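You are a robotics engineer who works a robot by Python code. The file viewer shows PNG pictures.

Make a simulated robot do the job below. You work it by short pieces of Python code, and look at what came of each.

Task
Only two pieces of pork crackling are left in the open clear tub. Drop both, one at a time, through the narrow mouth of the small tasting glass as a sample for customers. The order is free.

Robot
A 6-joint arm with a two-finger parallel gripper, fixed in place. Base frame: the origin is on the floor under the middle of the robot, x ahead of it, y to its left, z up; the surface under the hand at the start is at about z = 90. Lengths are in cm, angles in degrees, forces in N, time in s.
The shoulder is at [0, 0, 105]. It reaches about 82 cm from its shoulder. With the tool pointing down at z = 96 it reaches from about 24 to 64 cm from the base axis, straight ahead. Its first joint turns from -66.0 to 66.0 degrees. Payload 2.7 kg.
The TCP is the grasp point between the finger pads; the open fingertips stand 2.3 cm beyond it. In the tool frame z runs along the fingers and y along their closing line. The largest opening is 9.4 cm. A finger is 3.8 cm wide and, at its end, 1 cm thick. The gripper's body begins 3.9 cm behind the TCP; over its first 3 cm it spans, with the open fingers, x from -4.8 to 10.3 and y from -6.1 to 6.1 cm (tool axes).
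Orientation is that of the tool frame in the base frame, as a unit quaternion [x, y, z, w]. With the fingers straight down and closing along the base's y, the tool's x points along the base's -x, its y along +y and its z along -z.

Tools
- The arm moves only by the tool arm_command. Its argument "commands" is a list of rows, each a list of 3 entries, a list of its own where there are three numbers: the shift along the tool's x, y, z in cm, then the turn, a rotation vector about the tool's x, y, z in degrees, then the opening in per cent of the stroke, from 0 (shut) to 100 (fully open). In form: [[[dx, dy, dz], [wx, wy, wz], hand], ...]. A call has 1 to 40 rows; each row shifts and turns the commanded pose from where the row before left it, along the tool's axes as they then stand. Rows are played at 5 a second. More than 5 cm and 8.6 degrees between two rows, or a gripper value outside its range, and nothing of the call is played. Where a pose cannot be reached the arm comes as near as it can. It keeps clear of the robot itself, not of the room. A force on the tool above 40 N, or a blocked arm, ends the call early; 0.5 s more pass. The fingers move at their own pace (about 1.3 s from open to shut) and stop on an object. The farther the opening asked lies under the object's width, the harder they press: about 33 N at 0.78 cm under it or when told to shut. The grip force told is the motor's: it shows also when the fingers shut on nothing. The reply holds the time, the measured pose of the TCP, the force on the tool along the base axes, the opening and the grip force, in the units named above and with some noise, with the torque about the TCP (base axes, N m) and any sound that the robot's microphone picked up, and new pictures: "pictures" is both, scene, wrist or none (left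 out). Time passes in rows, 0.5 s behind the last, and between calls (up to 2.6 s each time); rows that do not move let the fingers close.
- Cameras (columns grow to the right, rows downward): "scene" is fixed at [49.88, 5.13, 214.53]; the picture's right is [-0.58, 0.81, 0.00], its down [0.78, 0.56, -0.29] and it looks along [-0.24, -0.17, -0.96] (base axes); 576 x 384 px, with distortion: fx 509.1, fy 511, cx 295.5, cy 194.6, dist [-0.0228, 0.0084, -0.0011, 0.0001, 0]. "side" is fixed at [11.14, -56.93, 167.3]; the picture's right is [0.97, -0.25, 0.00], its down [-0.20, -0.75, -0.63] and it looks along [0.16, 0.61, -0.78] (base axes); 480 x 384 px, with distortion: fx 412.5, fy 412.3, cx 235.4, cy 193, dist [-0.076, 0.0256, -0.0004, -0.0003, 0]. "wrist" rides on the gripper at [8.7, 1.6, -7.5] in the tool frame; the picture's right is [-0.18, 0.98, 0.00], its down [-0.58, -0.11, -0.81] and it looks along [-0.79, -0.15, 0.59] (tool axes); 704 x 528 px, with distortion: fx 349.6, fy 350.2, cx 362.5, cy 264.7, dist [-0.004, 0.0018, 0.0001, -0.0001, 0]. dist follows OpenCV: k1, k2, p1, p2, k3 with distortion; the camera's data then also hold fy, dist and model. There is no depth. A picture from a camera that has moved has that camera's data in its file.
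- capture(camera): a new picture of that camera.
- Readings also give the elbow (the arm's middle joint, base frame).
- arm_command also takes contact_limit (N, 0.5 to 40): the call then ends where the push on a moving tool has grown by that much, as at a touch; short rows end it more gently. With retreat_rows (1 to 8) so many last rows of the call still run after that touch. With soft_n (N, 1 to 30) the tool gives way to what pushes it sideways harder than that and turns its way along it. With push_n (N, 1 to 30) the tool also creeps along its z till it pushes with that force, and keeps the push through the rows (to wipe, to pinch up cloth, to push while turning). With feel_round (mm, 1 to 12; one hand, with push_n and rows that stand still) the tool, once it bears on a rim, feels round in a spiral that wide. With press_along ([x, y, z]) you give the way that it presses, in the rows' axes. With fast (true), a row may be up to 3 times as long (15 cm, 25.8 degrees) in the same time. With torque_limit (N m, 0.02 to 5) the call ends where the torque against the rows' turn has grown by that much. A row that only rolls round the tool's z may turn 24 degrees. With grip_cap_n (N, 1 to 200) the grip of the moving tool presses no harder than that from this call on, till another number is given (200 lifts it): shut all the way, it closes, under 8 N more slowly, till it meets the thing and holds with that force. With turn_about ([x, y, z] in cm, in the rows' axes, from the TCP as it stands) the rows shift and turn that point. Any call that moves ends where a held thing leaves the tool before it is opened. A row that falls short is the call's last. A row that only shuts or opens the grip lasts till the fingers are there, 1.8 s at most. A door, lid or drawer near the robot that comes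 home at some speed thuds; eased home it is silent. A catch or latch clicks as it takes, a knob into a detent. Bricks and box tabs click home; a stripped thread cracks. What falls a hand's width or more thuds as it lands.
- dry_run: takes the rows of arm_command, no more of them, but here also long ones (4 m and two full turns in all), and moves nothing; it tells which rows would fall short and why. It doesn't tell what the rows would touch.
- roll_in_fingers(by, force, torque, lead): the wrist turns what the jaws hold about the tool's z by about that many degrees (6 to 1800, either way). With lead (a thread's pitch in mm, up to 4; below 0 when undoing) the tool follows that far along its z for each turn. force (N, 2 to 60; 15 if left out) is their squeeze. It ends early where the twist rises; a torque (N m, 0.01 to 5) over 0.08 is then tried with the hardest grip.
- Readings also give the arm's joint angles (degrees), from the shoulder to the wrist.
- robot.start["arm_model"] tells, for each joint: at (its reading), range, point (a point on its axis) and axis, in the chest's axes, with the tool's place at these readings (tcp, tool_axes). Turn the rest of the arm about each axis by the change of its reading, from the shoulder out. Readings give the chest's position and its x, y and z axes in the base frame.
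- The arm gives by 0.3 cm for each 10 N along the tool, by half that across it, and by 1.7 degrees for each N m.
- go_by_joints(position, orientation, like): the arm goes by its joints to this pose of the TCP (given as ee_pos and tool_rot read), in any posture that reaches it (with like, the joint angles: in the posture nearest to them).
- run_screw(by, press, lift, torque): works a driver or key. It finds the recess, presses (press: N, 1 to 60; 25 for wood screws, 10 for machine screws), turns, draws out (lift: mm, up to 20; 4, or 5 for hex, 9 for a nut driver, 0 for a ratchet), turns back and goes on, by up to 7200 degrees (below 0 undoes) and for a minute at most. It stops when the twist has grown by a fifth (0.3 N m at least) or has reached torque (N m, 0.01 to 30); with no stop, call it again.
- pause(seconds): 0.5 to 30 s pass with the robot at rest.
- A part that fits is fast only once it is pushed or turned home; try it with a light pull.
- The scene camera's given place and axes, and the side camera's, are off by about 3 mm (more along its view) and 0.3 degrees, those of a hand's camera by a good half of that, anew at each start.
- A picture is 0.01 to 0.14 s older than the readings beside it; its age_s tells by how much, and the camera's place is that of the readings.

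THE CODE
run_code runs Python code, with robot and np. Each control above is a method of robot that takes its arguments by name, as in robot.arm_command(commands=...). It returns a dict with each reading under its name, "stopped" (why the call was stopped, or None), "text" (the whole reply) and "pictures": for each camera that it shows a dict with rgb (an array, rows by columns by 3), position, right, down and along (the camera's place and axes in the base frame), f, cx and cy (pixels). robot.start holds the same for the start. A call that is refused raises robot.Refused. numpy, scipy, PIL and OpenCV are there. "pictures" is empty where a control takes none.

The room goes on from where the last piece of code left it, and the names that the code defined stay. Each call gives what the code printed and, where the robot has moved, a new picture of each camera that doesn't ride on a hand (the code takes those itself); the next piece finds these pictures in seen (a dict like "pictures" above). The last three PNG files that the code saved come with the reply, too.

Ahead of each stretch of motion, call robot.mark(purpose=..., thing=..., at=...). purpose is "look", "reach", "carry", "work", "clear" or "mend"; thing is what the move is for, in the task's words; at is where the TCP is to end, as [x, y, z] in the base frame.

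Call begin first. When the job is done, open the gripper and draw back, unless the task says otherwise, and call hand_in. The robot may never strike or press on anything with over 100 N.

Request:
begin()

```text
The code runs in /workdir/runs/start0.
time: 0.0
ee_pos: [26.24, -19.41, 128.06]
tool_rot: [0.001, 1.0, 0.001, 0.0]
contact_force: [-0.2, -0.7, 0.3]
wrist_torque: [0.01, 0.0, 0.03]
width: 9.4
grip_force: 0.1
joint angles: [28.0, -2.8, 0.0, 83.1, 0.1, 99.7, -28.0]
elbow: [1.26, -0.41, 136.9]
chest position: [0.01, 0.07, 105.02]
chest axes: [[1.0, 0.0, 0.0], [0.0, 1.0, 0.0], [0.0, 0.0, 1.0]]
at 0 s; pictures: scene, side
```

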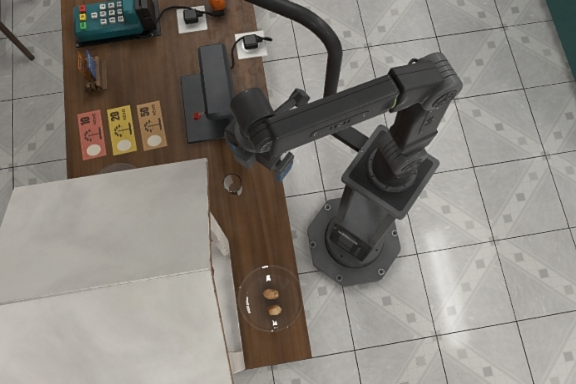

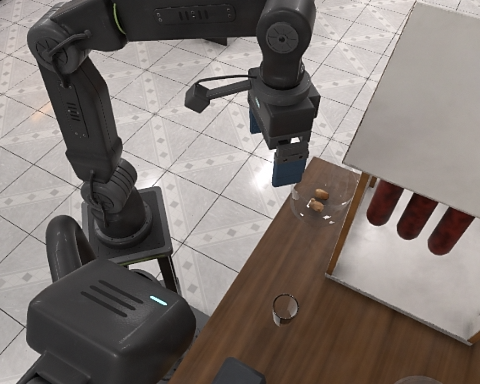

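```python
from PIL import Image
import cv2
print(robot.start.keys())
print(robot.start['text'])
print(robot.start['arm_model'])
P=robot.start['pictures']
for k,v in P.items():
    print(k,{a:b for a,b in v.items() if a!='rgb'})
def crop(p,box,s,name):
    im=Image.fromarray(p['rgb']).crop(box)
    im=im.resize((im.width*s,im.height*s),Image.BICUBIC); im.save(name)
crop(P['scene'],(190,150,330,370),5,'a.png')
crop(P['side'],(240,140,400,350),5,'b.png')
r=robot.capture(camera='wrist')
w0=r['pictures']['wrist']
print({a:b for a,b in w0.items() if a!='rgb'})
Image.fromarray(w0['rgb']).save('c.png')
```

```text
dict_keys(['stopped', 'text', 'time', 'ee_pos', 'tool_rot', 'contact_force', 'wrist_torque', 'width', 'grip_force', 'joint angles', 'elbow', 'chest position', 'chest axes', 'pictures', 'arm_model'])
time: 0.0
ee_pos: [26.24, -19.41, 128.06]
tool_rot: [0.001, 1.0, 0.001, 0.0]
contact_force: [-0.2, -0.7, 0.3]
wrist_torque: [0.01, 0.0, 0.03]
width: 9.4
grip_force: 0.1
joint angles: [28.0, -2.8, 0.0, 83.1, 0.1, 99.7, -28.0]
elbow: [1.26, -0.41, 136.9]
chest position: [0.01, 0.07, 105.02]
chest axes: [[1.0, 0.0, 0.0], [0.0, 1.0, 0.0], [0.0, 0.0, 1.0]]
{'at': [27.95, -2.79, 0.0, 83.06, 0.06, 99.68, -27.99], 'range': [[-64.0, 64.0], [-84.0, 118.0], [0.0, 0.0], [2.0, 147.0], [-164.0, 164.0], [-115.0, 115.0], [-172.0, 172.0]], 'point': [[0.0, 0.0, -11.7], [0.0, 0.0, 0.0], [-0.41, 0.22, 9.59], [1.11, -0.59, 32.1], [9.61, -5.1, 36.61], [26.28, -19.45, 40.28], [26.28, -19.44, 33.78]], 'axis': [[0.0, 0.0, -1.0], [0.4688, 0.8833, 0.0], [0.0, 0.0, 0.0], [0.4688, 0.8833, 0.0], [0.8706, -0.462, 0.1689], [0.4686, 0.8834, 0.001], [0.0012, 0.0005, -1.0]], 'slides': [False, False, False, False, False, False, False], 'tcp': [26.3, -19.44, 23.08], 'tool_axes': [[-1.0, -0.0008, -0.0012], [-0.0008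, 1.0, 0.0005], [0.0012, 0.0005, -1.0]]}
scene {'position': array([ 49.88,   5.13, 214.53]), 'right': array([-0.5806,  0.8142,  0.    ]), 'down': array([ 0.7791,  0.5555, -0.2905]), 'along': array([-0.2365, -0.1686, -0.9569]), 'f': 509.1, 'cx': 295.5, 'cy': 194.6, 'fy': 511.0, 'dist': array([-0.0228,  0.0084, -0.0011,  0.0001,  0.    ]), 'model': 'radial', 'age_s': 0.061}
wrist {'position': array([ 17.7 , -17.97, 135.59]), 'right': array([ 0.1831,  0.9831, -0.    ]), 'down': array([ 0.581 , -0.1082,  0.8067]), 'along': array([ 0.7931, -0.1477, -0.591 ]), 'f': 349.6, 'cx': 362.5, 'cy': 264.7, 'fy': 350.2, 'dist': array([-0.004 ,  0.0018,  0.0001, -0.0001,  0.    ]), 'model': 'radial', 'age_s': 0.026}
side {'position': array([ 11.14, -56.93, 167.3 ]), 'right': array([ 0.9675, -0.2528,  0.    ]), 'down': array([-0.1971, -0.7544, -0.6261]), 'along': array([ 0.1583,  0.6057, -0.7798]), 'f': 412.5, 'cx': 235.4, 'cy': 193.0, 'fy': 412.3, 'dist': array([-0.076 ,  0.0256, -0.0004, -0.0003,  0.    ]), 'model': 'radial', 'age_s': 0.048}
{'position': array([ 17.7 , -17.97, 135.59]), 'right': array([ 0.1831,  0.9831, -0.    ]), 'down': array([ 0.581 , -0.1082,  0.8067]), 'along': array([ 0.7931, -0.1477, -0.591 ]), 'f': 349.6, 'cx': 362.5, 'cy': 264.7, 'fy': 350.2, 'dist': array([-0.004 ,  0.0018,  0.0001, -0.0001,  0.    ]), 'model': 'radial', 'age_s': 0.026}
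at 0 s; pictures: a.png, b.png, c.png
```

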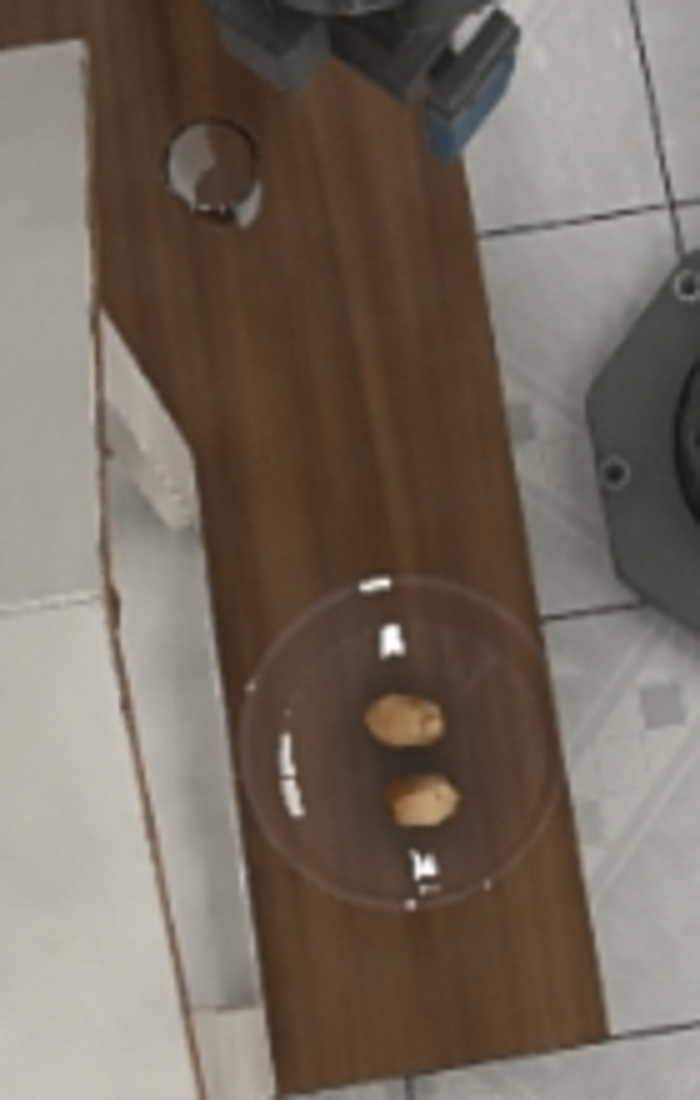

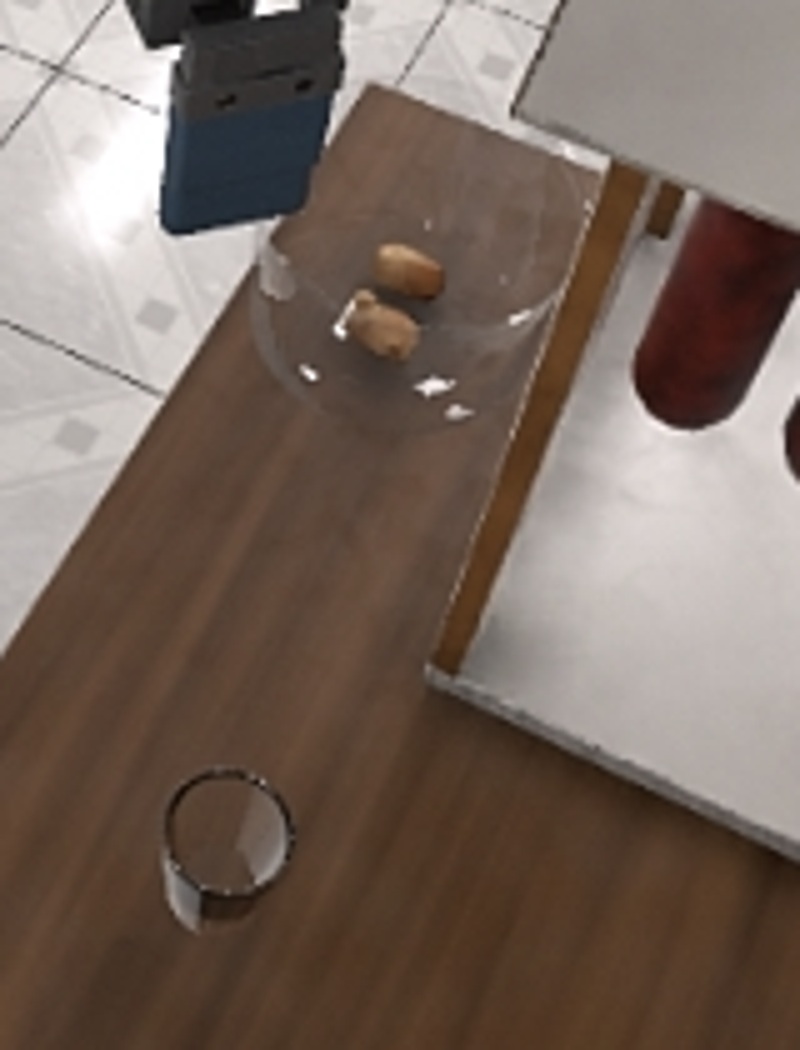

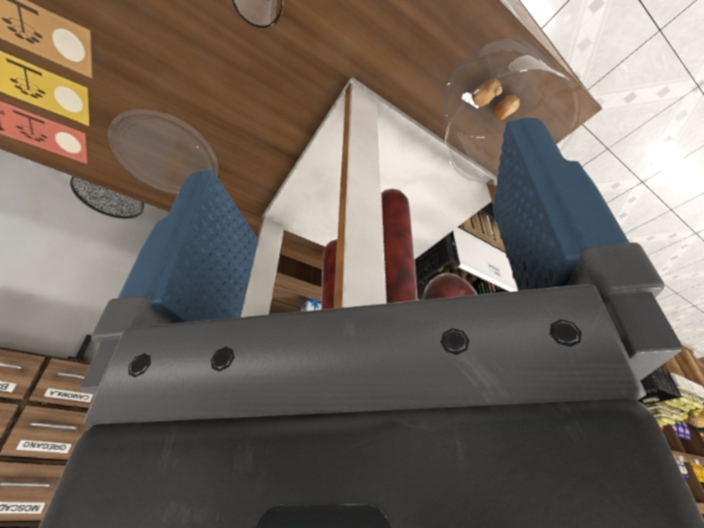

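```python
from scipy.spatial.transform import Rotation as R
from scipy.optimize import least_squares
def K(p): return np.array([[p['f'],0,p['cx']],[0,p['fy'],p['cy']],[0,0,1.]])
def Rc(p): return np.array([p['right'],p['down'],p['along']],float)
def ray(p,uv):
    n=cv2.undistortPoints(np.array([[uv]],float),K(p),np.array(p['dist'],float))[0,0]
    d=Rc(p).T@np.array([n[0],n[1],1.]); return np.array(p['position'],float),d/np.linalg.norm(d)
def onz(p,uv,z):
    o,d=ray(p,uv); return o+d*(z-o[2])/d[2]
def proj(p,X):
    X=np.atleast_2d(np.array(X,float)); c=(X-p['position'])@Rc(p).T
    uv,_=cv2.projectPoints(c,np.zeros(3),np.zeros(3),K(p),np.array(p['dist'],float)); return uv[:,0]
def tri(*obs):
    A=np.zeros((3,3));b=np.zeros(3);rs=[ray(p,uv) for p,uv in obs]
    for o,d in rs:
        M=np.eye(3)-np.outer(d,d);A+=M;b+=M@o
    X=np.linalg.solve(A,b)
    return X.round(2),[round(float(np.linalg.norm(np.cross(X-o,d))),2) for o,d in rs]
S,D=P['scene'],P['side']
sa=lambda u,v:(190+(u+.5)/5-.5,150+(v+.5)/5-.5)
sb=lambda u,v:(240+(u+.5)/5-.5,140+(v+.5)/5-.5)
print('A',tri((S,sa(405,720)),(D,sb(385,328)),(w0,(487,93))))
print('B',tri((S,sa(422,800)),(D,sb(410,271)),(w0,(507,106))))
print('A',tri((S,sa(405,720)),(D,sb(385,328))))
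print('B',tri((S,sa(422,800)),(D,sb(410,271))))
print('glass rim',tri((S,sa(211,165)),(D,sb(230,833))))
print('table corner',tri((S,sa(608,1037)),(D,sb(370,85)),(w0,(602,108))))
print('case base corner',tri((D,sb(428,682)),(w0,(352,77))))
print('roof corner',tri((S,sa(84,40)),(D,sb(513,112))))
crop(w0,(420,20,620,200),5,'a.png')
crop(S,(0,100,330,384),3,'b.png')
crop(D,(240,0,480,384),3,'c.png')
```

```text
A (array([43.06, -6.9 , 92.4 ]), [0.11, 0.28, 0.29])
B (array([45.51, -4.05, 92.19]), [0.13, 0.29, 0.34])
A (array([43.14, -7.04, 92.71]), [0.11, 0.11])
B (array([45.6 , -4.18, 92.59]), [0.06, 0.06])
glass rim (array([ 27.45, -29.94,  97.15]), [0.08, 0.08])
table corner (array([49.11,  9.23, 90.48]), [0.12, 0.16, 0.24])
case base corner (array([ 39.01, -23.23,  90.22]), [0.21, 0.21])
roof corner (array([ 32.68, -26.6 , 130.11]), [0.05, 0.05])
at 0 s; pictures: a.png, b.png, c.png
```

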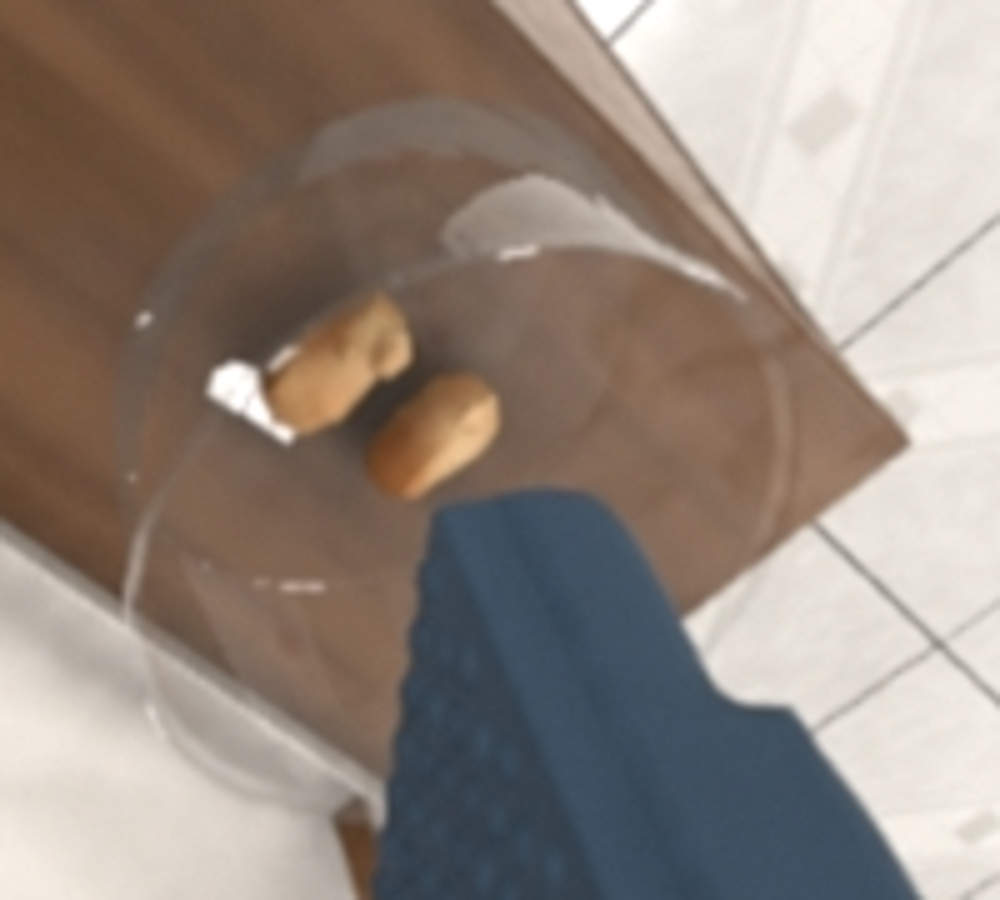

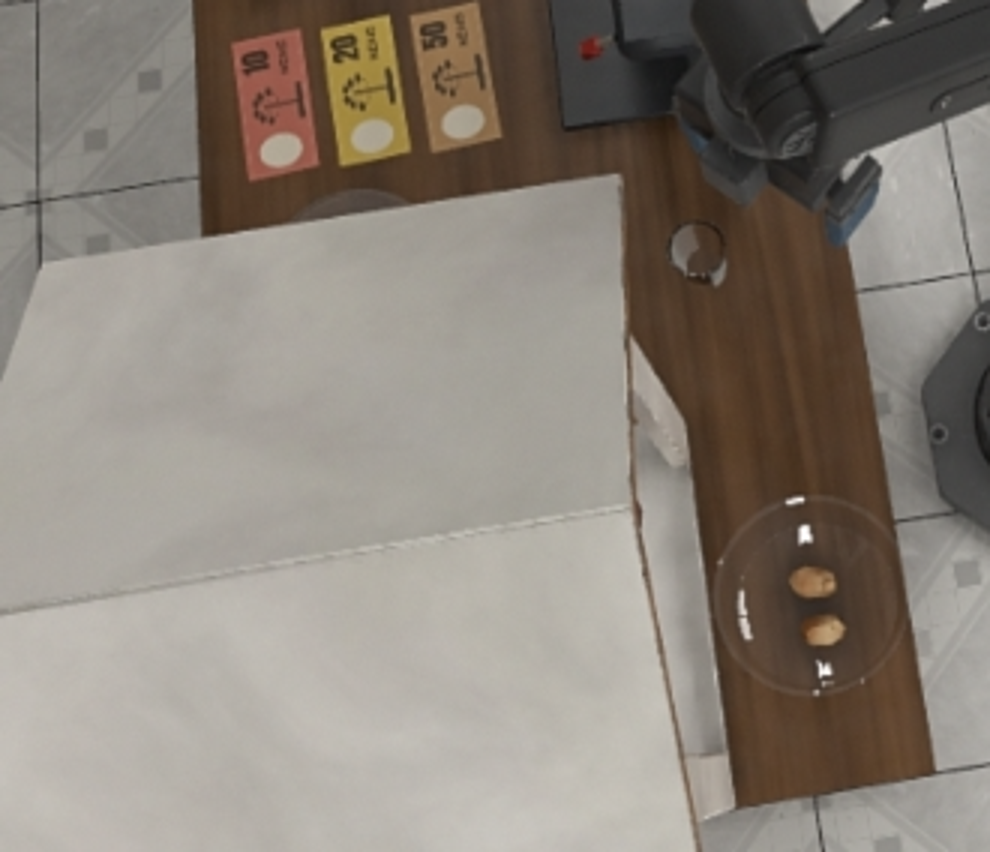

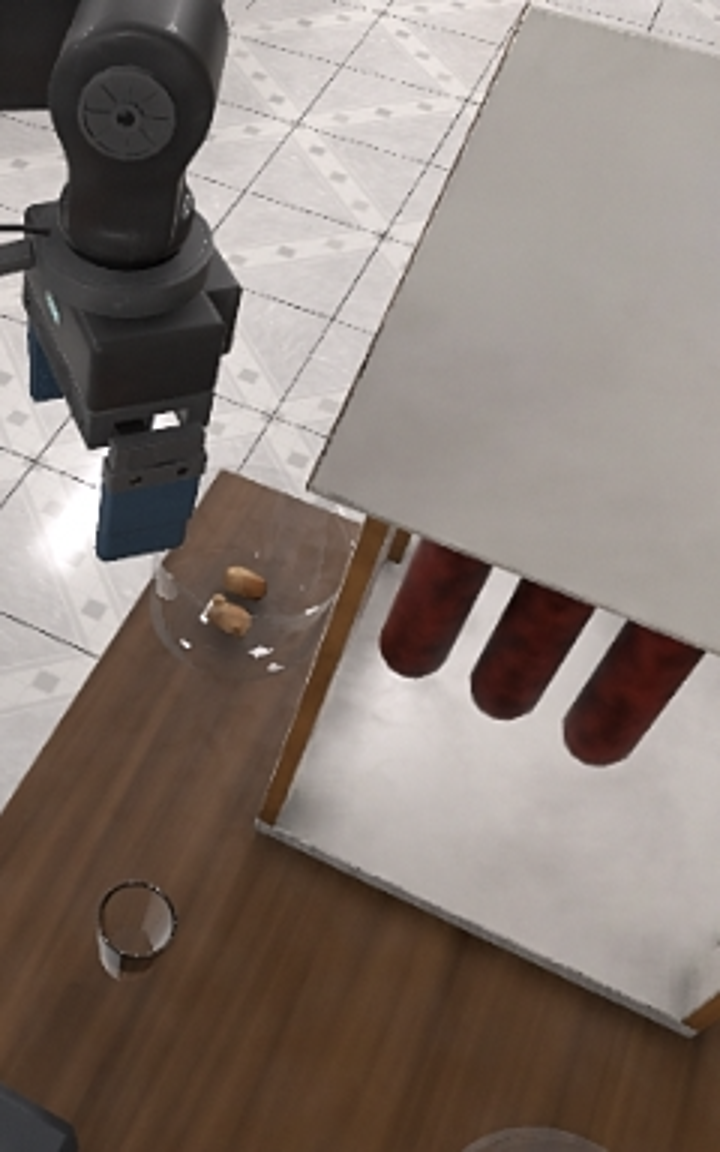

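```python
s3=lambda u,v:((u+.5)/3-.5,100+(v+.5)/3-.5)
d3=lambda u,v:(240+(u+.5)/3-.5,(v+.5)/3-.5)
w5=lambda u,v:(420+(u+.5)/5-.5,20+(v+.5)/5-.5)
print('ridge',tri((S,s3(632,508)),(D,d3(527,6))))
print('table edge',onz(S,sa(608,1037),90.3),onz(S,sa(468,170),90.3),onz(D,sb(0,660),90.3),onz(D,sb(370,85),90.3))
print('case base',onz(S,s3(686,412),91.3),onz(S,s3(737,805),91.3))
print('roof far',onz(S,s3(42,267),130.1))
# fit circles
def fitcircle(obs,x0):
    def res(x):
        out=[]
        for p,uv in obs:
            th=np.linspace(0,2*np.pi,1440)
            c=proj(p,np.c_[x[0]+x[3]*np.cos(th),x[1]+x[3]*np.sin(th),np.full_like(th,x[2])])
            X=onz(p,uv,x[2]); s=np.sign(np.hypot(X[0]-x[0],X[1]-x[1])-x[3])
            out.append(s*np.min(np.linalg.norm(c-np.array(uv),axis=1)))
        return out
    f=least_squares(res,x0,diff_step=1e-3); return f.x.round(2),np.round(f.fun,2)
tub=[(S,sa(*q)) for q in [(400,579),(243,745),(410,907),(563,745),(290,628),(290,862),(510,620),(520,855)]]
tub+=[(w0,w5(*q)) for q in [(515,252),(700,275),(785,420),(765,540),(150,520),(130,610),(155,715),(260,795),(400,280)]]
print('tub rim',fitcircle(tub,[44,-5,98,8]))
gl=[(S,sa(*q)) for q in [(211,119),(164,165),(258,165),(211,211)]]+[(D,sb(*q)) for q in [(228,772),(166,830),(294,836),(230,896),(183,789),(277,878),(275,790),(184,876)]]
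print('glass rim',fitcircle(gl,[27.4,-30,97,2.3]))
crop(S,(215,165,255,205),20,'a.png')
crop(D,(262,285,312,335),16,'b.png')
crop(w0,(220,0,300,50),12,'c.png')
```

```text
ridge (array([ 47.99, -11.23, 141.5 ]), [0.02, 0.02])
table edge [49.1665374   9.11920002 90.3       ] [ 18.61589496 -21.03568935  90.3       ] [ 22.31126402 -17.65021583  90.3       ] [49.38727916  9.44755521 90.3       ]
case base [ 37.9310601  -23.75599224  91.3       ] [59.95612914 -1.85896086 91.3       ]
roof far [ 56.79951033 -50.51978635 130.1       ]
tub rim (array([44.09, -5.7 , 99.35,  7.18]), array([ 0.29,  0.68, -0.06, -1.02,  0.73,  0.66, -0.52, -0.55, -0.52,
        1.1 , -0.15,  0.13, -0.31, -0.41, -0.27, -0.31,  0.18]))
glass rim (array([ 27.48, -29.96,  97.19,   2.34]), array([ 0.22, -0.66,  0.21, -0.16,  0.08, -0.39, -0.04,  0.26, -0.21,
        0.03,  0.44,  0.18]))
at 0 s; pictures: a.png, b.png, c.png
```

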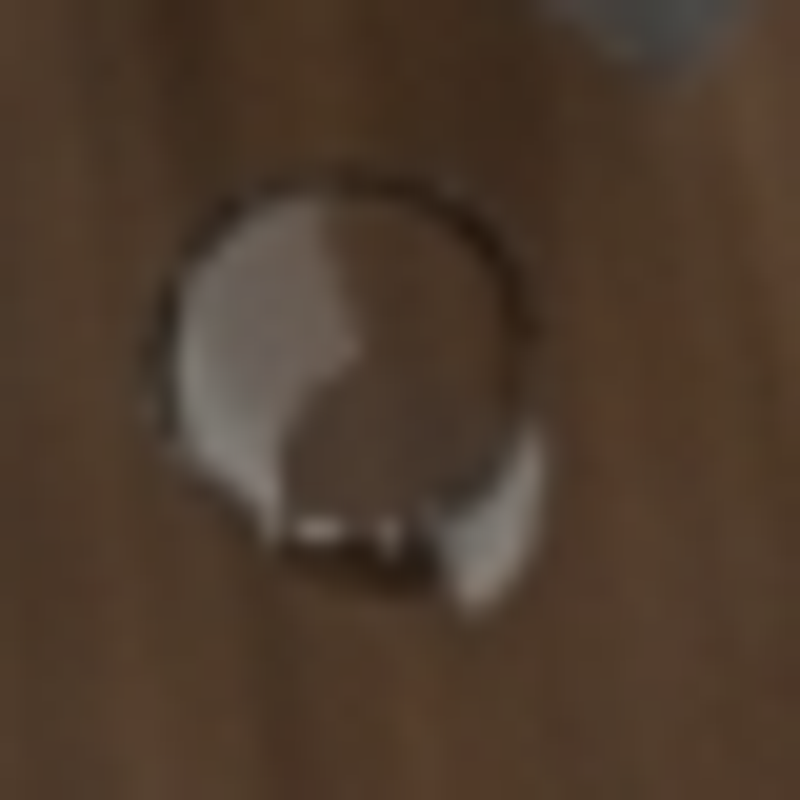

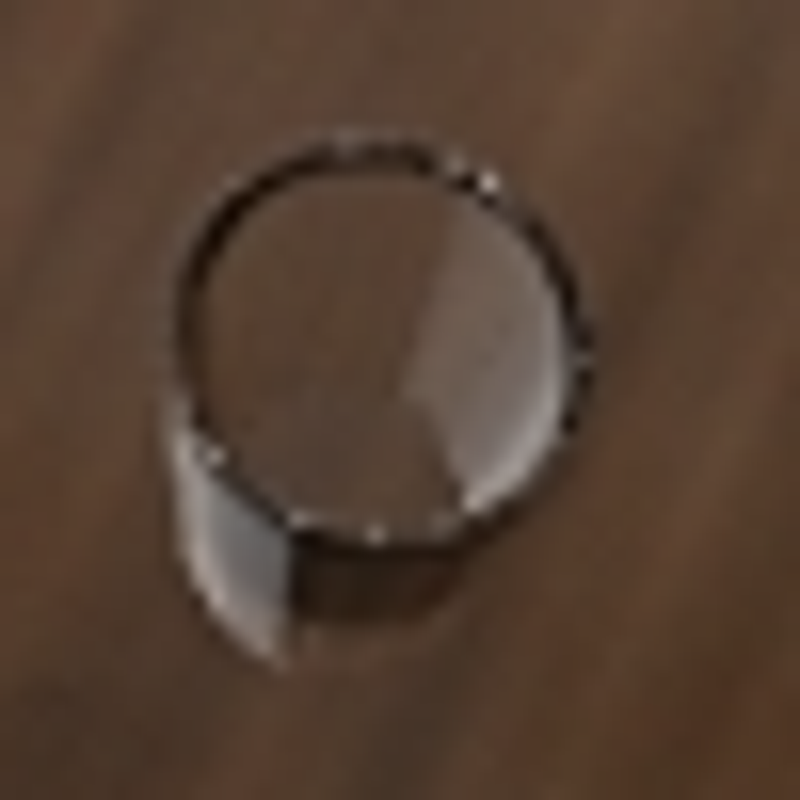

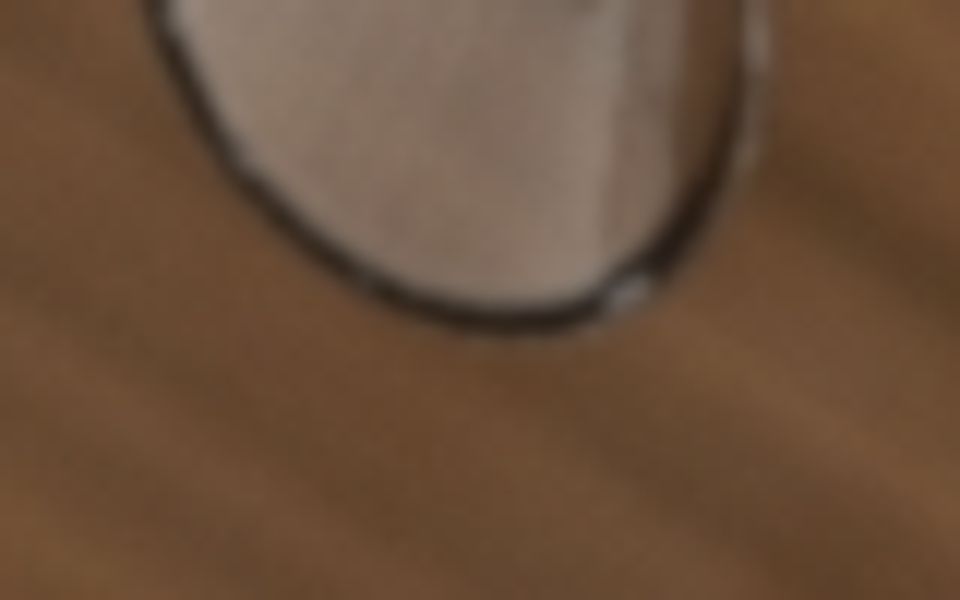

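```python
def avg(cam,n=6):
    ps=[robot.capture(camera=cam)['pictures'][cam] for _ in range(n)]
    p=dict(ps[-1]); p['rgb']=np.clip(np.mean([q['rgb'].astype(float) for q in ps],0),0,255).astype(np.uint8)
    for k in ('position','right','down','along'): p[k]=np.mean([q[k] for q in ps],0)
    return p
S=avg('scene');D=avg('side');W0=avg('wrist')
def view(p,box,s,name,lines=(),gamma=1.0):
    a=(255*(p['rgb']/255.)**gamma).astype(np.uint8)
    im=Image.fromarray(a).crop(box); im=np.array(im.resize((im.width*s,im.height*s),Image.LANCZOS))
    for X,col in lines:
        uv=(proj(p,X)-np.array(box[:2])+.5)*s-.5
        if len(uv)==1: cv2.circle(im,tuple(int(round(t)) for t in uv[0]),3,col,-1)
        else: cv2.polylines(im,[np.round(uv).astype(np.int32)],False,col,1,cv2.LINE_AA)
    Image.fromarray(im).save(name)
cam=[([W0['position']],(255,0,0)),([robot.start['ee_pos']],(0,255,0))]
view(D,(170,0,340,200),6,'a.png',cam,0.6)
view(S,(210,70,330,200),8,'b.png',cam,0.6)
view(S,(255,280,290,325),22,'c.png')
```

```text
at 0 s; pictures: a.png, b.png, c.png
```

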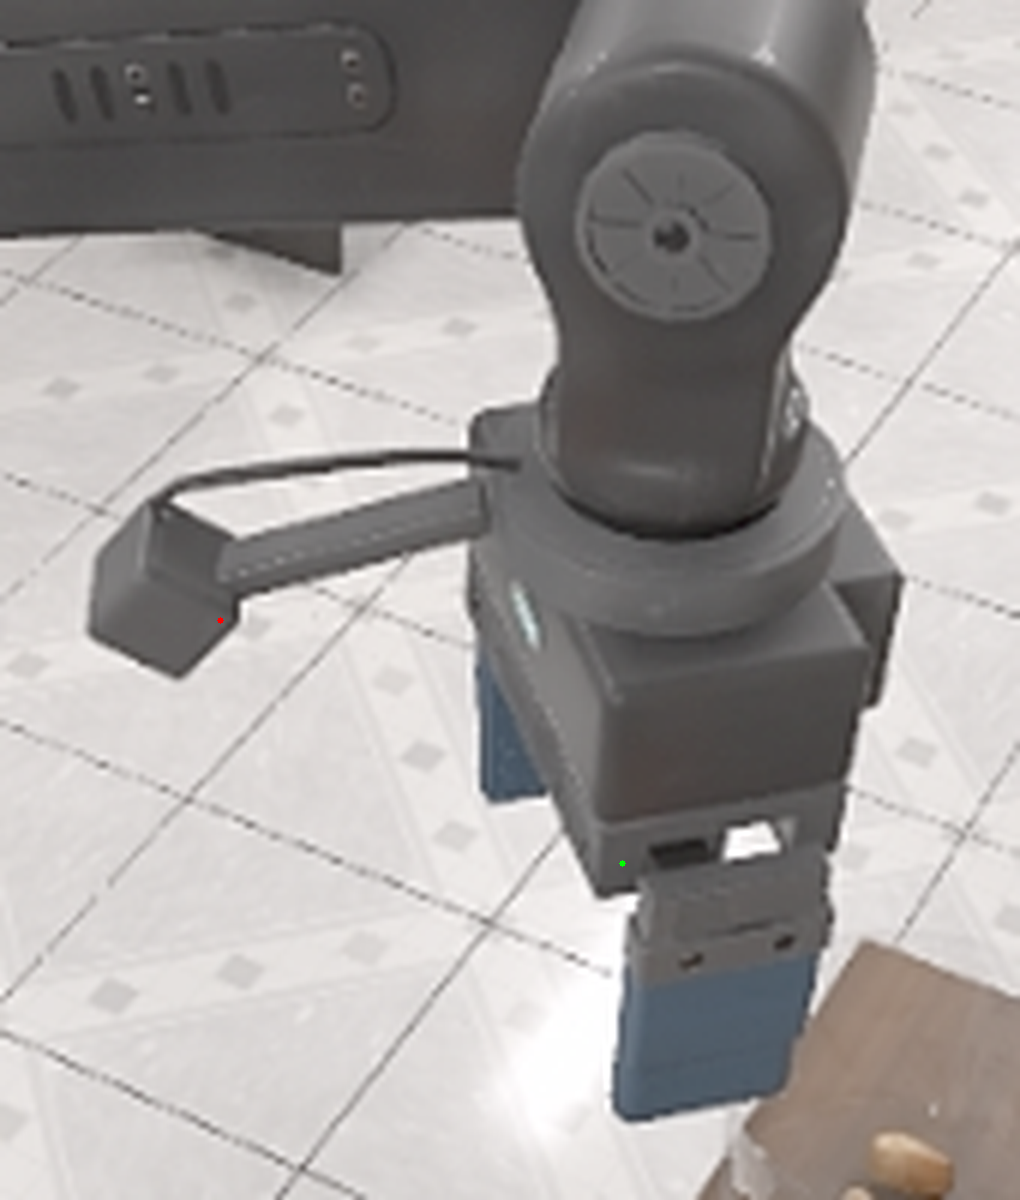

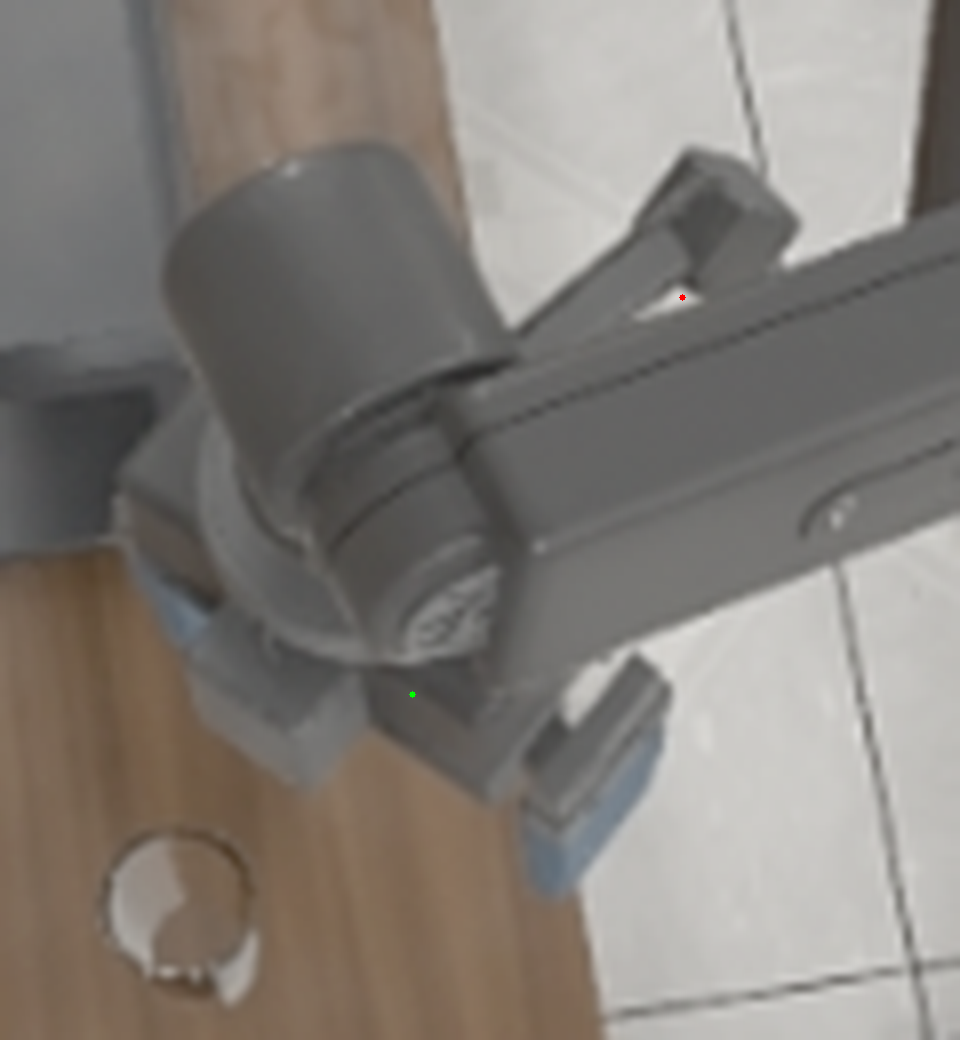

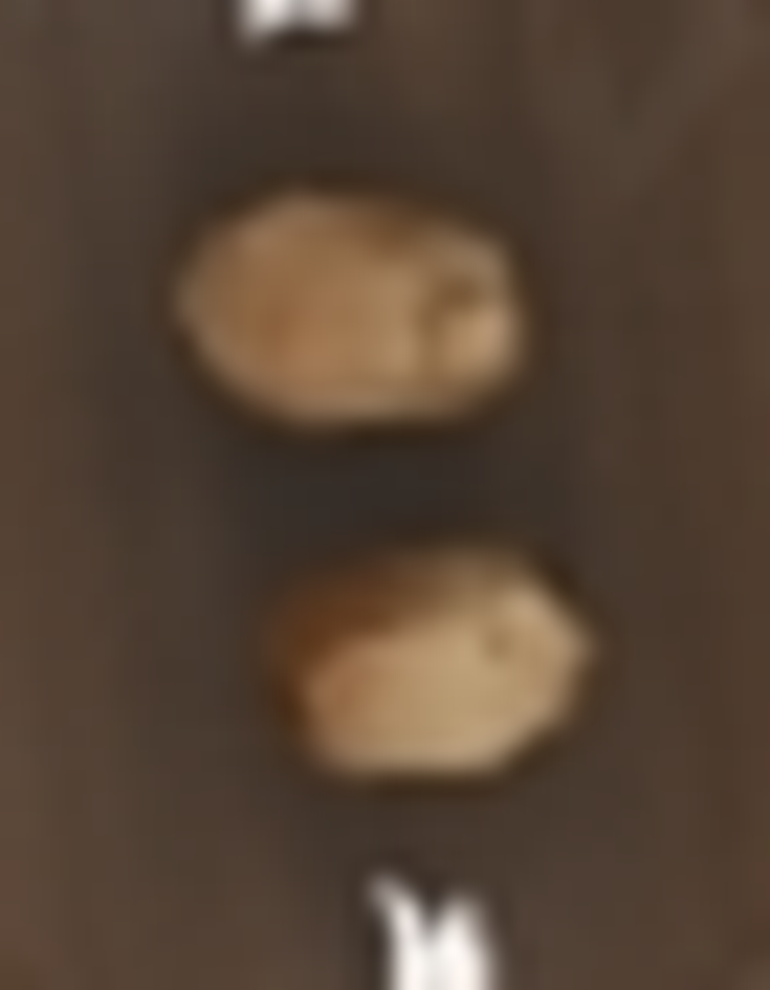

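```python
p0=np.array(robot.start['ee_pos']);R0=R.from_quat(robot.start['tool_rot'])
T=lambda X:R0.inv().apply(np.array(X)-p0).round(2)
d6=lambda u,v:(170+(u+.5)/6-.5,(v+.5)/6-.5)
s8=lambda u,v:(210+(u+.5)/8-.5,70+(v+.5)/8-.5)
def onplane(p,uv,n,c):
    o,d=ray(p,uv); n=np.array(n,float); return o+d*(c-o@n)/(d@n)
print('rail corners from wrist',T(onz(W0,(128,327),p0[2]+3.9)),T(onz(W0,(597,285),p0[2]+3.9)))
print('rail corner side',T(onz(D,d6(598,895),p0[2]+3.9)))
print('tips wrist',[T(onz(W0,q,p0[2]-2.3)) for q in [(213,171),(190,175),(507,122),(540,120)]])
print('tips side',[T(onz(D,d6(*q),p0[2]-2.3)) for q in [(622,1120),(785,1098),(487,800)]])
print('backbox top',[ (T(t[0]),t[1]) for t in [tri((S,s8(192,655)),(D,d6(902,577)))]])
def box(x0,x1,y0,y1,z0,z1):
    c=np.array([[x0,y0,z0],[x1,y0,z0],[x1,y1,z0],[x0,y1,z0],[x0,y0,z0],[x0,y0,z1],[x1,y0,z1],[x1,y0,z0],[x1,y0,z1],[x1,y1,z1],[x1,y1,z0],[x1,y1,z1],[x0,y1,z1],[x0,y1,z0],[x0,y1,z1],[x0,y0,z1]],float)
    return c
cr=np.array([-0.18,0.98,0]);cd=np.array([-0.58,-0.11,-0.81]);ca=np.array([-0.79,-0.15,0.59]);cp=np.array([8.7,1.6,-7.5])
def hand(w):
    b=box(-1.15,1.15,-1.15,1.15,-2.3,-0.1)
    return [box(-2.3,2.3,-4.9,4.9,-3.9,-9.2),box(-4.8,-2.3,-1.5,1.5,-5.5,-9.2),cp+b@np.array([cr,cd,ca]),
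      box(-1.9,1.9,w/2,w/2+1,2.3,0),box(-1.9,1.9,-w/2,-w/2-1,2.3,0),box(-1.9,1.9,w/2,w/2+1.4,0,-3.9),box(-1.9,1.9,-w/2,-w/2-1.4,0,-3.9)]
L=[(p0+R0.apply(b),(0,255,0)) for b in hand(9.4)]
view(D,(170,0,340,200),6,'a.png',L,0.6)
view(S,(210,70,330,200),8,'b.png',L,0.6)
view(W0,(60,80,704,440),2,'c.png',L[3:],0.7)
```

```text
rail corners from wrist [ 2.25 -5.27 -3.91] [ 2.21  4.82 -3.89]
rail corner side [ 2.25 -4.48 -3.91]
tips wrist [array([ 1.72, -5.14,  2.29]), array([ 1.71, -6.03,  2.29]), array([1.8 , 4.67, 2.31]), array([1.69, 5.65, 2.31])]
tips side [array([ 1.57, -5.42,  2.29]), array([-2.1 , -5.72,  2.29]), array([1.65, 5.1 , 2.31])]
backbox top [(array([-4.43, -1.8 , -8.58]), [0.17, 0.17])]
at 0 s; pictures: a.png, b.png, c.png
```

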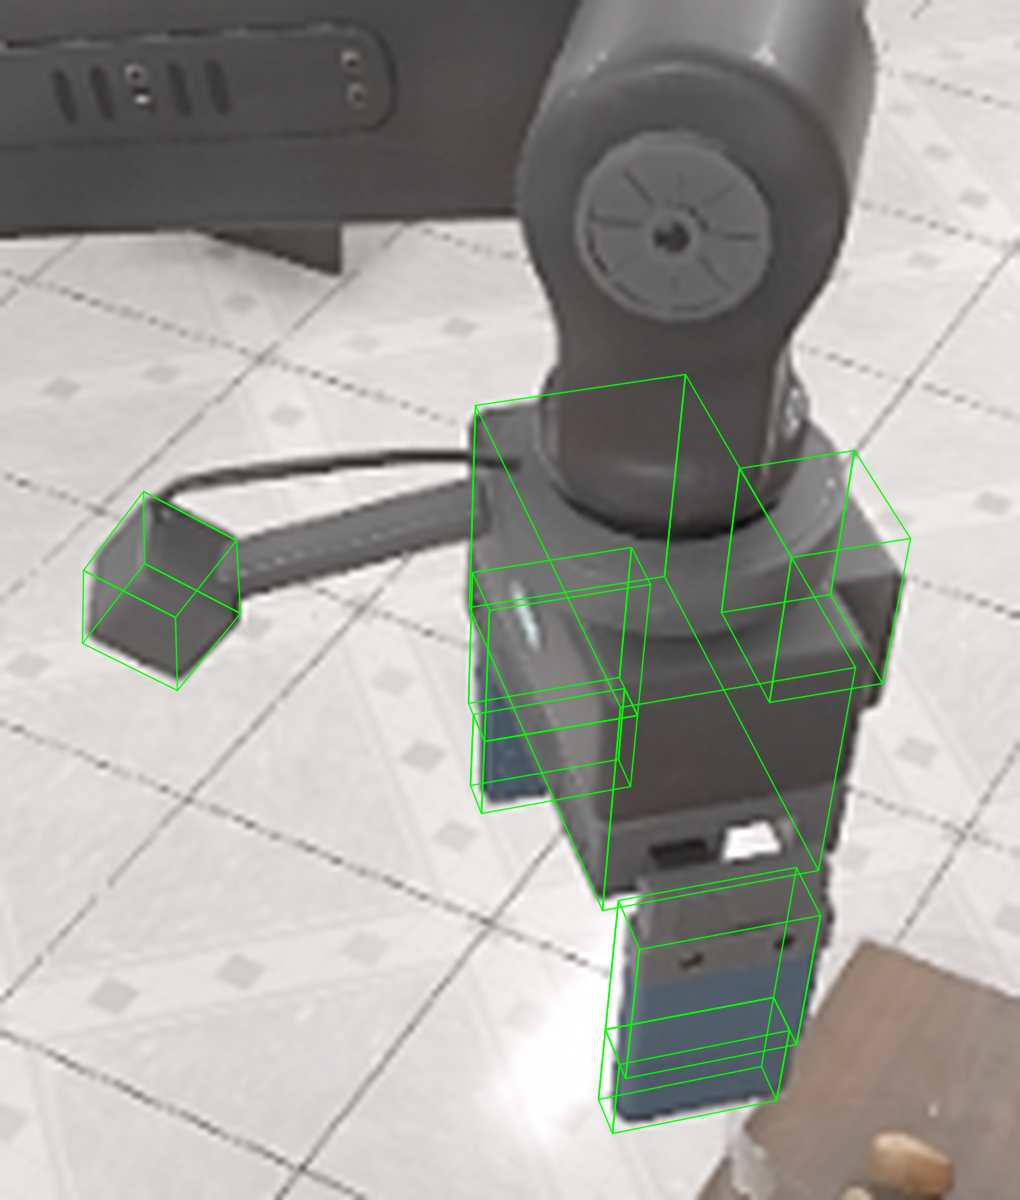

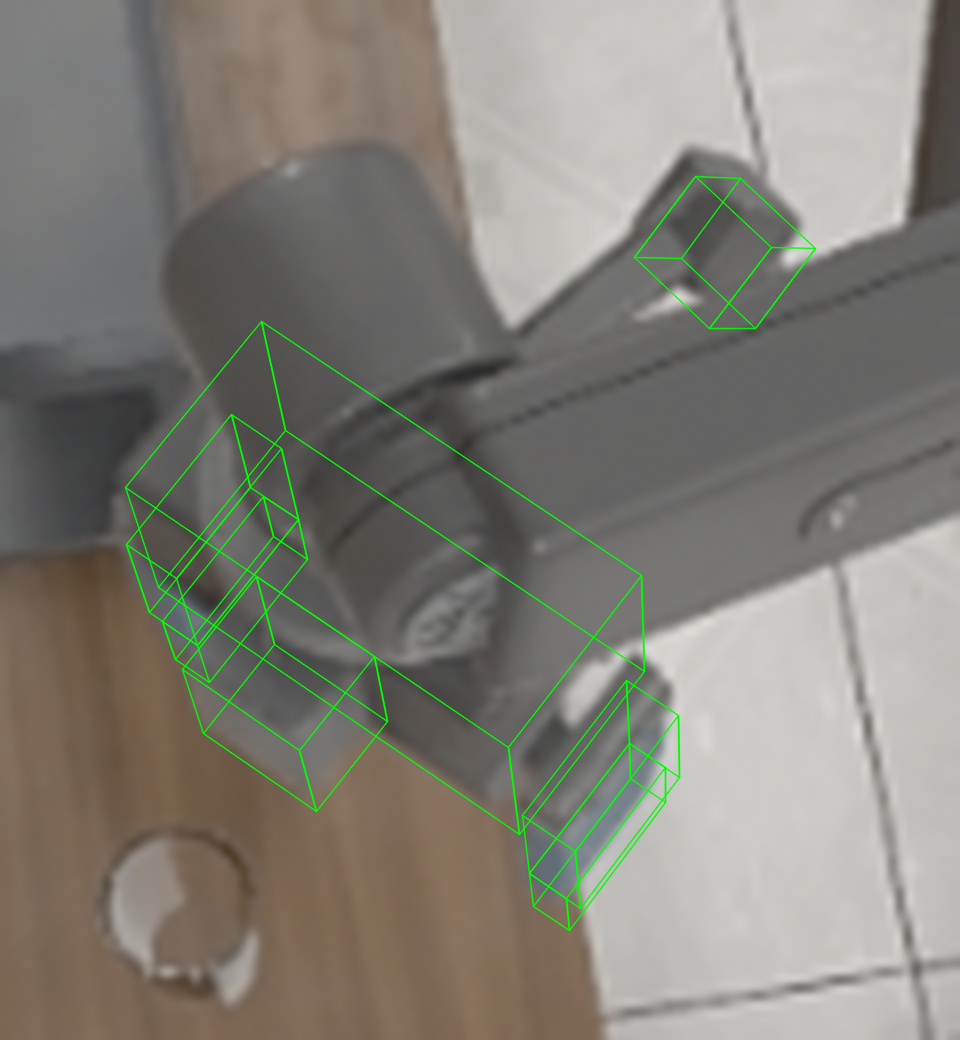

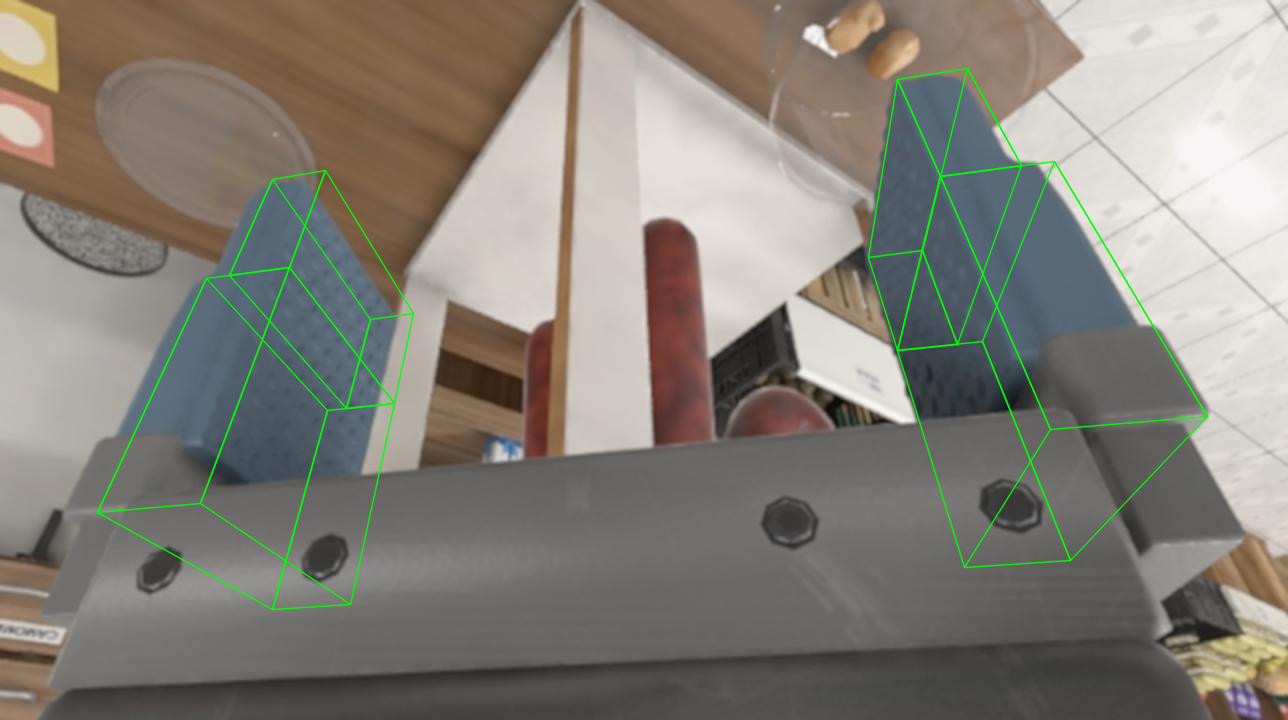

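```python
from scipy.spatial.transform import Slerp
from scipy.interpolate import BSpline
U=np.array([1,1,0])/2**.5;V=np.array([1,-1,0])/2**.5;Z=np.array([0,0,1.])
uvz=lambda u,v,z:u*U+v*V+z*Z
def ori(yaw,a=0,b=0):
    return R.from_euler('z',yaw-180,degrees=True)*R.from_quat([0,1,0,0])*R.from_euler('y',a,degrees=True)*R.from_euler('x',b,degrees=True)
cmd={'p':np.array([26.27,-19.41,128.07]),'R':R0}
def bez(C,s):
    C=[np.array(c,float) for c in C]
    while len(C)>1: C=[(1-s)*a+s*b for a,b in zip(C[:-1],C[1:])]
    return C[0]
sm=lambda t:(lambda t:t*t*(3-2*t))(np.clip(t,0,1))
def path(ctrl,R1,n,rot=(0,1),frm=None):
    p,Ra=frm or (cmd['p'],cmd['R'])
    C=[p]+list(ctrl); ss=np.linspace(0,1,400); pts=np.array([bez(C,s) for s in ss])
    L=np.r_[0,np.cumsum(np.linalg.norm(np.diff(pts,axis=0),axis=1))]
    sl=Slerp([0,1],R.concatenate([Ra,R1])); out=[]
    for i in range(1,n+1):
        t=i/n; s=np.interp(sm(t)*L[-1],L,ss)
        out.append((bez(C,s),sl(float(sm((t-rot[0])/(rot[1]-rot[0]))))))
    return out
def rows(poses,w):
    p,Ra=cmd['p'],cmd['R'];out=[]
    ws=w if hasattr(w,'__len__') else [w]*len(poses)
    for (q,Rb),wi in zip(poses,ws):
        out.append([Ra.inv().apply(q-p).round(4).tolist(),(Ra.inv()*Rb).as_rotvec(degrees=True).round(4).tolist(),float(np.clip(wi/9.4*100,0,100))]);p,Ra=q,Rb
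    return out
def go(poses,w,**kw):
    r=robot.arm_command(commands=rows(poses,w),**kw)
    if r['stopped']: cmd['p'],cmd['R']=np.array(r['ee_pos']),R.from_quat(r['tool_rot'])
    else: cmd['p'],cmd['R']=poses[-1]
    print(r['text']);print('cmd',cmd['p'].round(2),'rot err',(cmd['R'].inv()*R.from_quat(r['tool_rot'])).as_rotvec(degrees=True).round(2))
    return r
Rpre=ori(124,6,5)
ppre=np.array([43.1,-6.95,102.6])-Rpre.apply([0,0,1.8])
pp=path([uvz(20,31,117),ppre+5*Z-1*V,ppre],Rpre,16)
print(robot.dry_run(commands=rows(pp,3.6))['text'])
for q,Rq in pp:
    pts=q+Rq.apply(np.vstack(hand(9.4)));wr=q+Rq.apply([0,0,-17.2])
    print(q.round(1),'hand max v',(pts@V).max().round(1),'wrist v,z',(wr@V).round(1),wr[2].round(1))
print(np.max([np.linalg.norm(r_[0]) for r_ in rows(pp,3.6)]),np.max([np.linalg.norm(r_[1]) for r_ in rows(pp,3.6)]))
```

```text
every row is in reach
[ 26.5 -19.2 127.9] hand max v 37.9 wrist v,z 32.3 145.1
[ 27.  -18.5 127.2] hand max v 37.8 wrist v,z 32.3 144.4
[ 27.9 -17.6 126.3] hand max v 37.5 wrist v,z 32.3 143.5
[ 29.  -16.4 125. ] hand max v 37.2 wrist v,z 32.3 142.2
[ 30.3 -15.  123.5] hand max v 37.1 wrist v,z 32.4 140.7
[ 31.9 -13.5 121.7] hand max v 37.3 wrist v,z 32.6 138.9
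[ 33.5 -12.  119.8] hand max v 37.6 wrist v,z 32.9 136.9
[ 35.2 -10.6 117.7] hand max v 37.9 wrist v,z 33.3 134.8
[ 37.   -9.3 115.5] hand max v 38.4 wrist v,z 33.9 132.7
[ 38.7  -8.3 113.3] hand max v 38.9 wrist v,z 34.5 130.4
[ 40.2  -7.6 111.2] hand max v 39.4 wrist v,z 35.3 128.3
[ 41.5  -7.1 109.1] hand max v 40.1 wrist v,z 36.0 126.2
[ 42.4  -6.9 107.2] hand max v 40.7 wrist v,z 36.7 124.3
[ 43.   -6.9 105.7] hand max v 41.3 wrist v,z 37.2 122.8
[ 43.3  -7.  104.7] hand max v 41.6 wrist v,z 37.5 121.8
[ 43.3  -7.  104.4] hand max v 41.7 wrist v,z 37.6 121.4
3.048345234713417 5.234625676206465
at 0 s; pictures: scene, side
```

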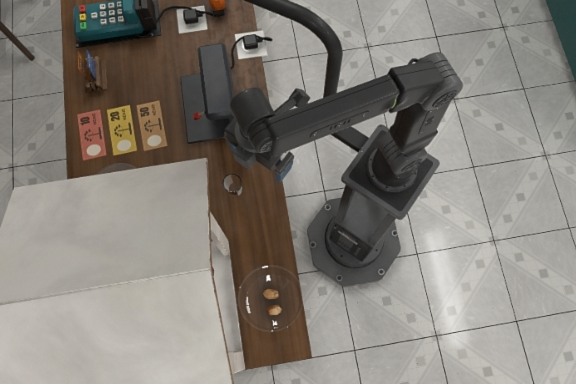

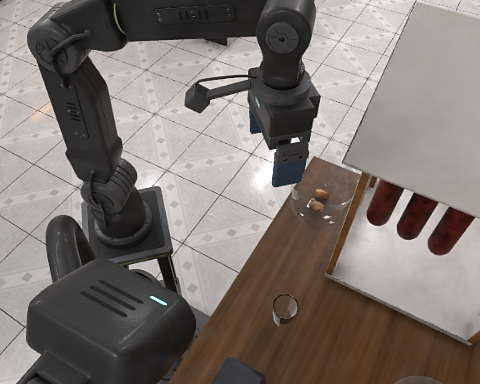

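```python
Rpre=ori(124,3,5)
ppre=np.array([43.1,-6.65,102.8])-Rpre.apply([0,0,1.8])
pp=path([uvz(20,31,117),ppre+5*Z-1*V,ppre],Rpre,16)
robot.mark(purpose='reach',thing='first piece of pork crackling',at=ppre.round(1).tolist())
r=go(pp,3.2)
W1=avg('wrist');S1=avg('scene',4);D1=avg('side',4)
Image.fromarray(W1['rgb']).save('a.png')
view(W1,(140,0,620,300),3,'b.png')
```

```text
time: 3.7
ee_pos: [43.34, -6.75, 104.56]
tool_rot: [0.468, 0.882, -0.025, -0.045]
contact_force: [0.3, 0.0, 0.2]
wrist_torque: [-0.01, -0.02, -0.02]
width: 3.2
grip_force: 0.2
joint angles: [2.2, 23.5, 0.0, 92.8, -0.5, 69.5, 53.8]
elbow: [15.43, -0.71, 133.1]
joints allow a turn about the tool's z of: [110.0, -220.0]
chest position: [0.01, 0.07, 105.02]
chest axes: [[1.0, 0.0, 0.0], [0.0, 1.0, 0.0], [0.0, 0.0, 1.0]]
cmd [ 43.28  -6.64 104.59] rot err [-0.05  0.21  0.02]
at 4 s; pictures: scene, side, a.png, b.png
```

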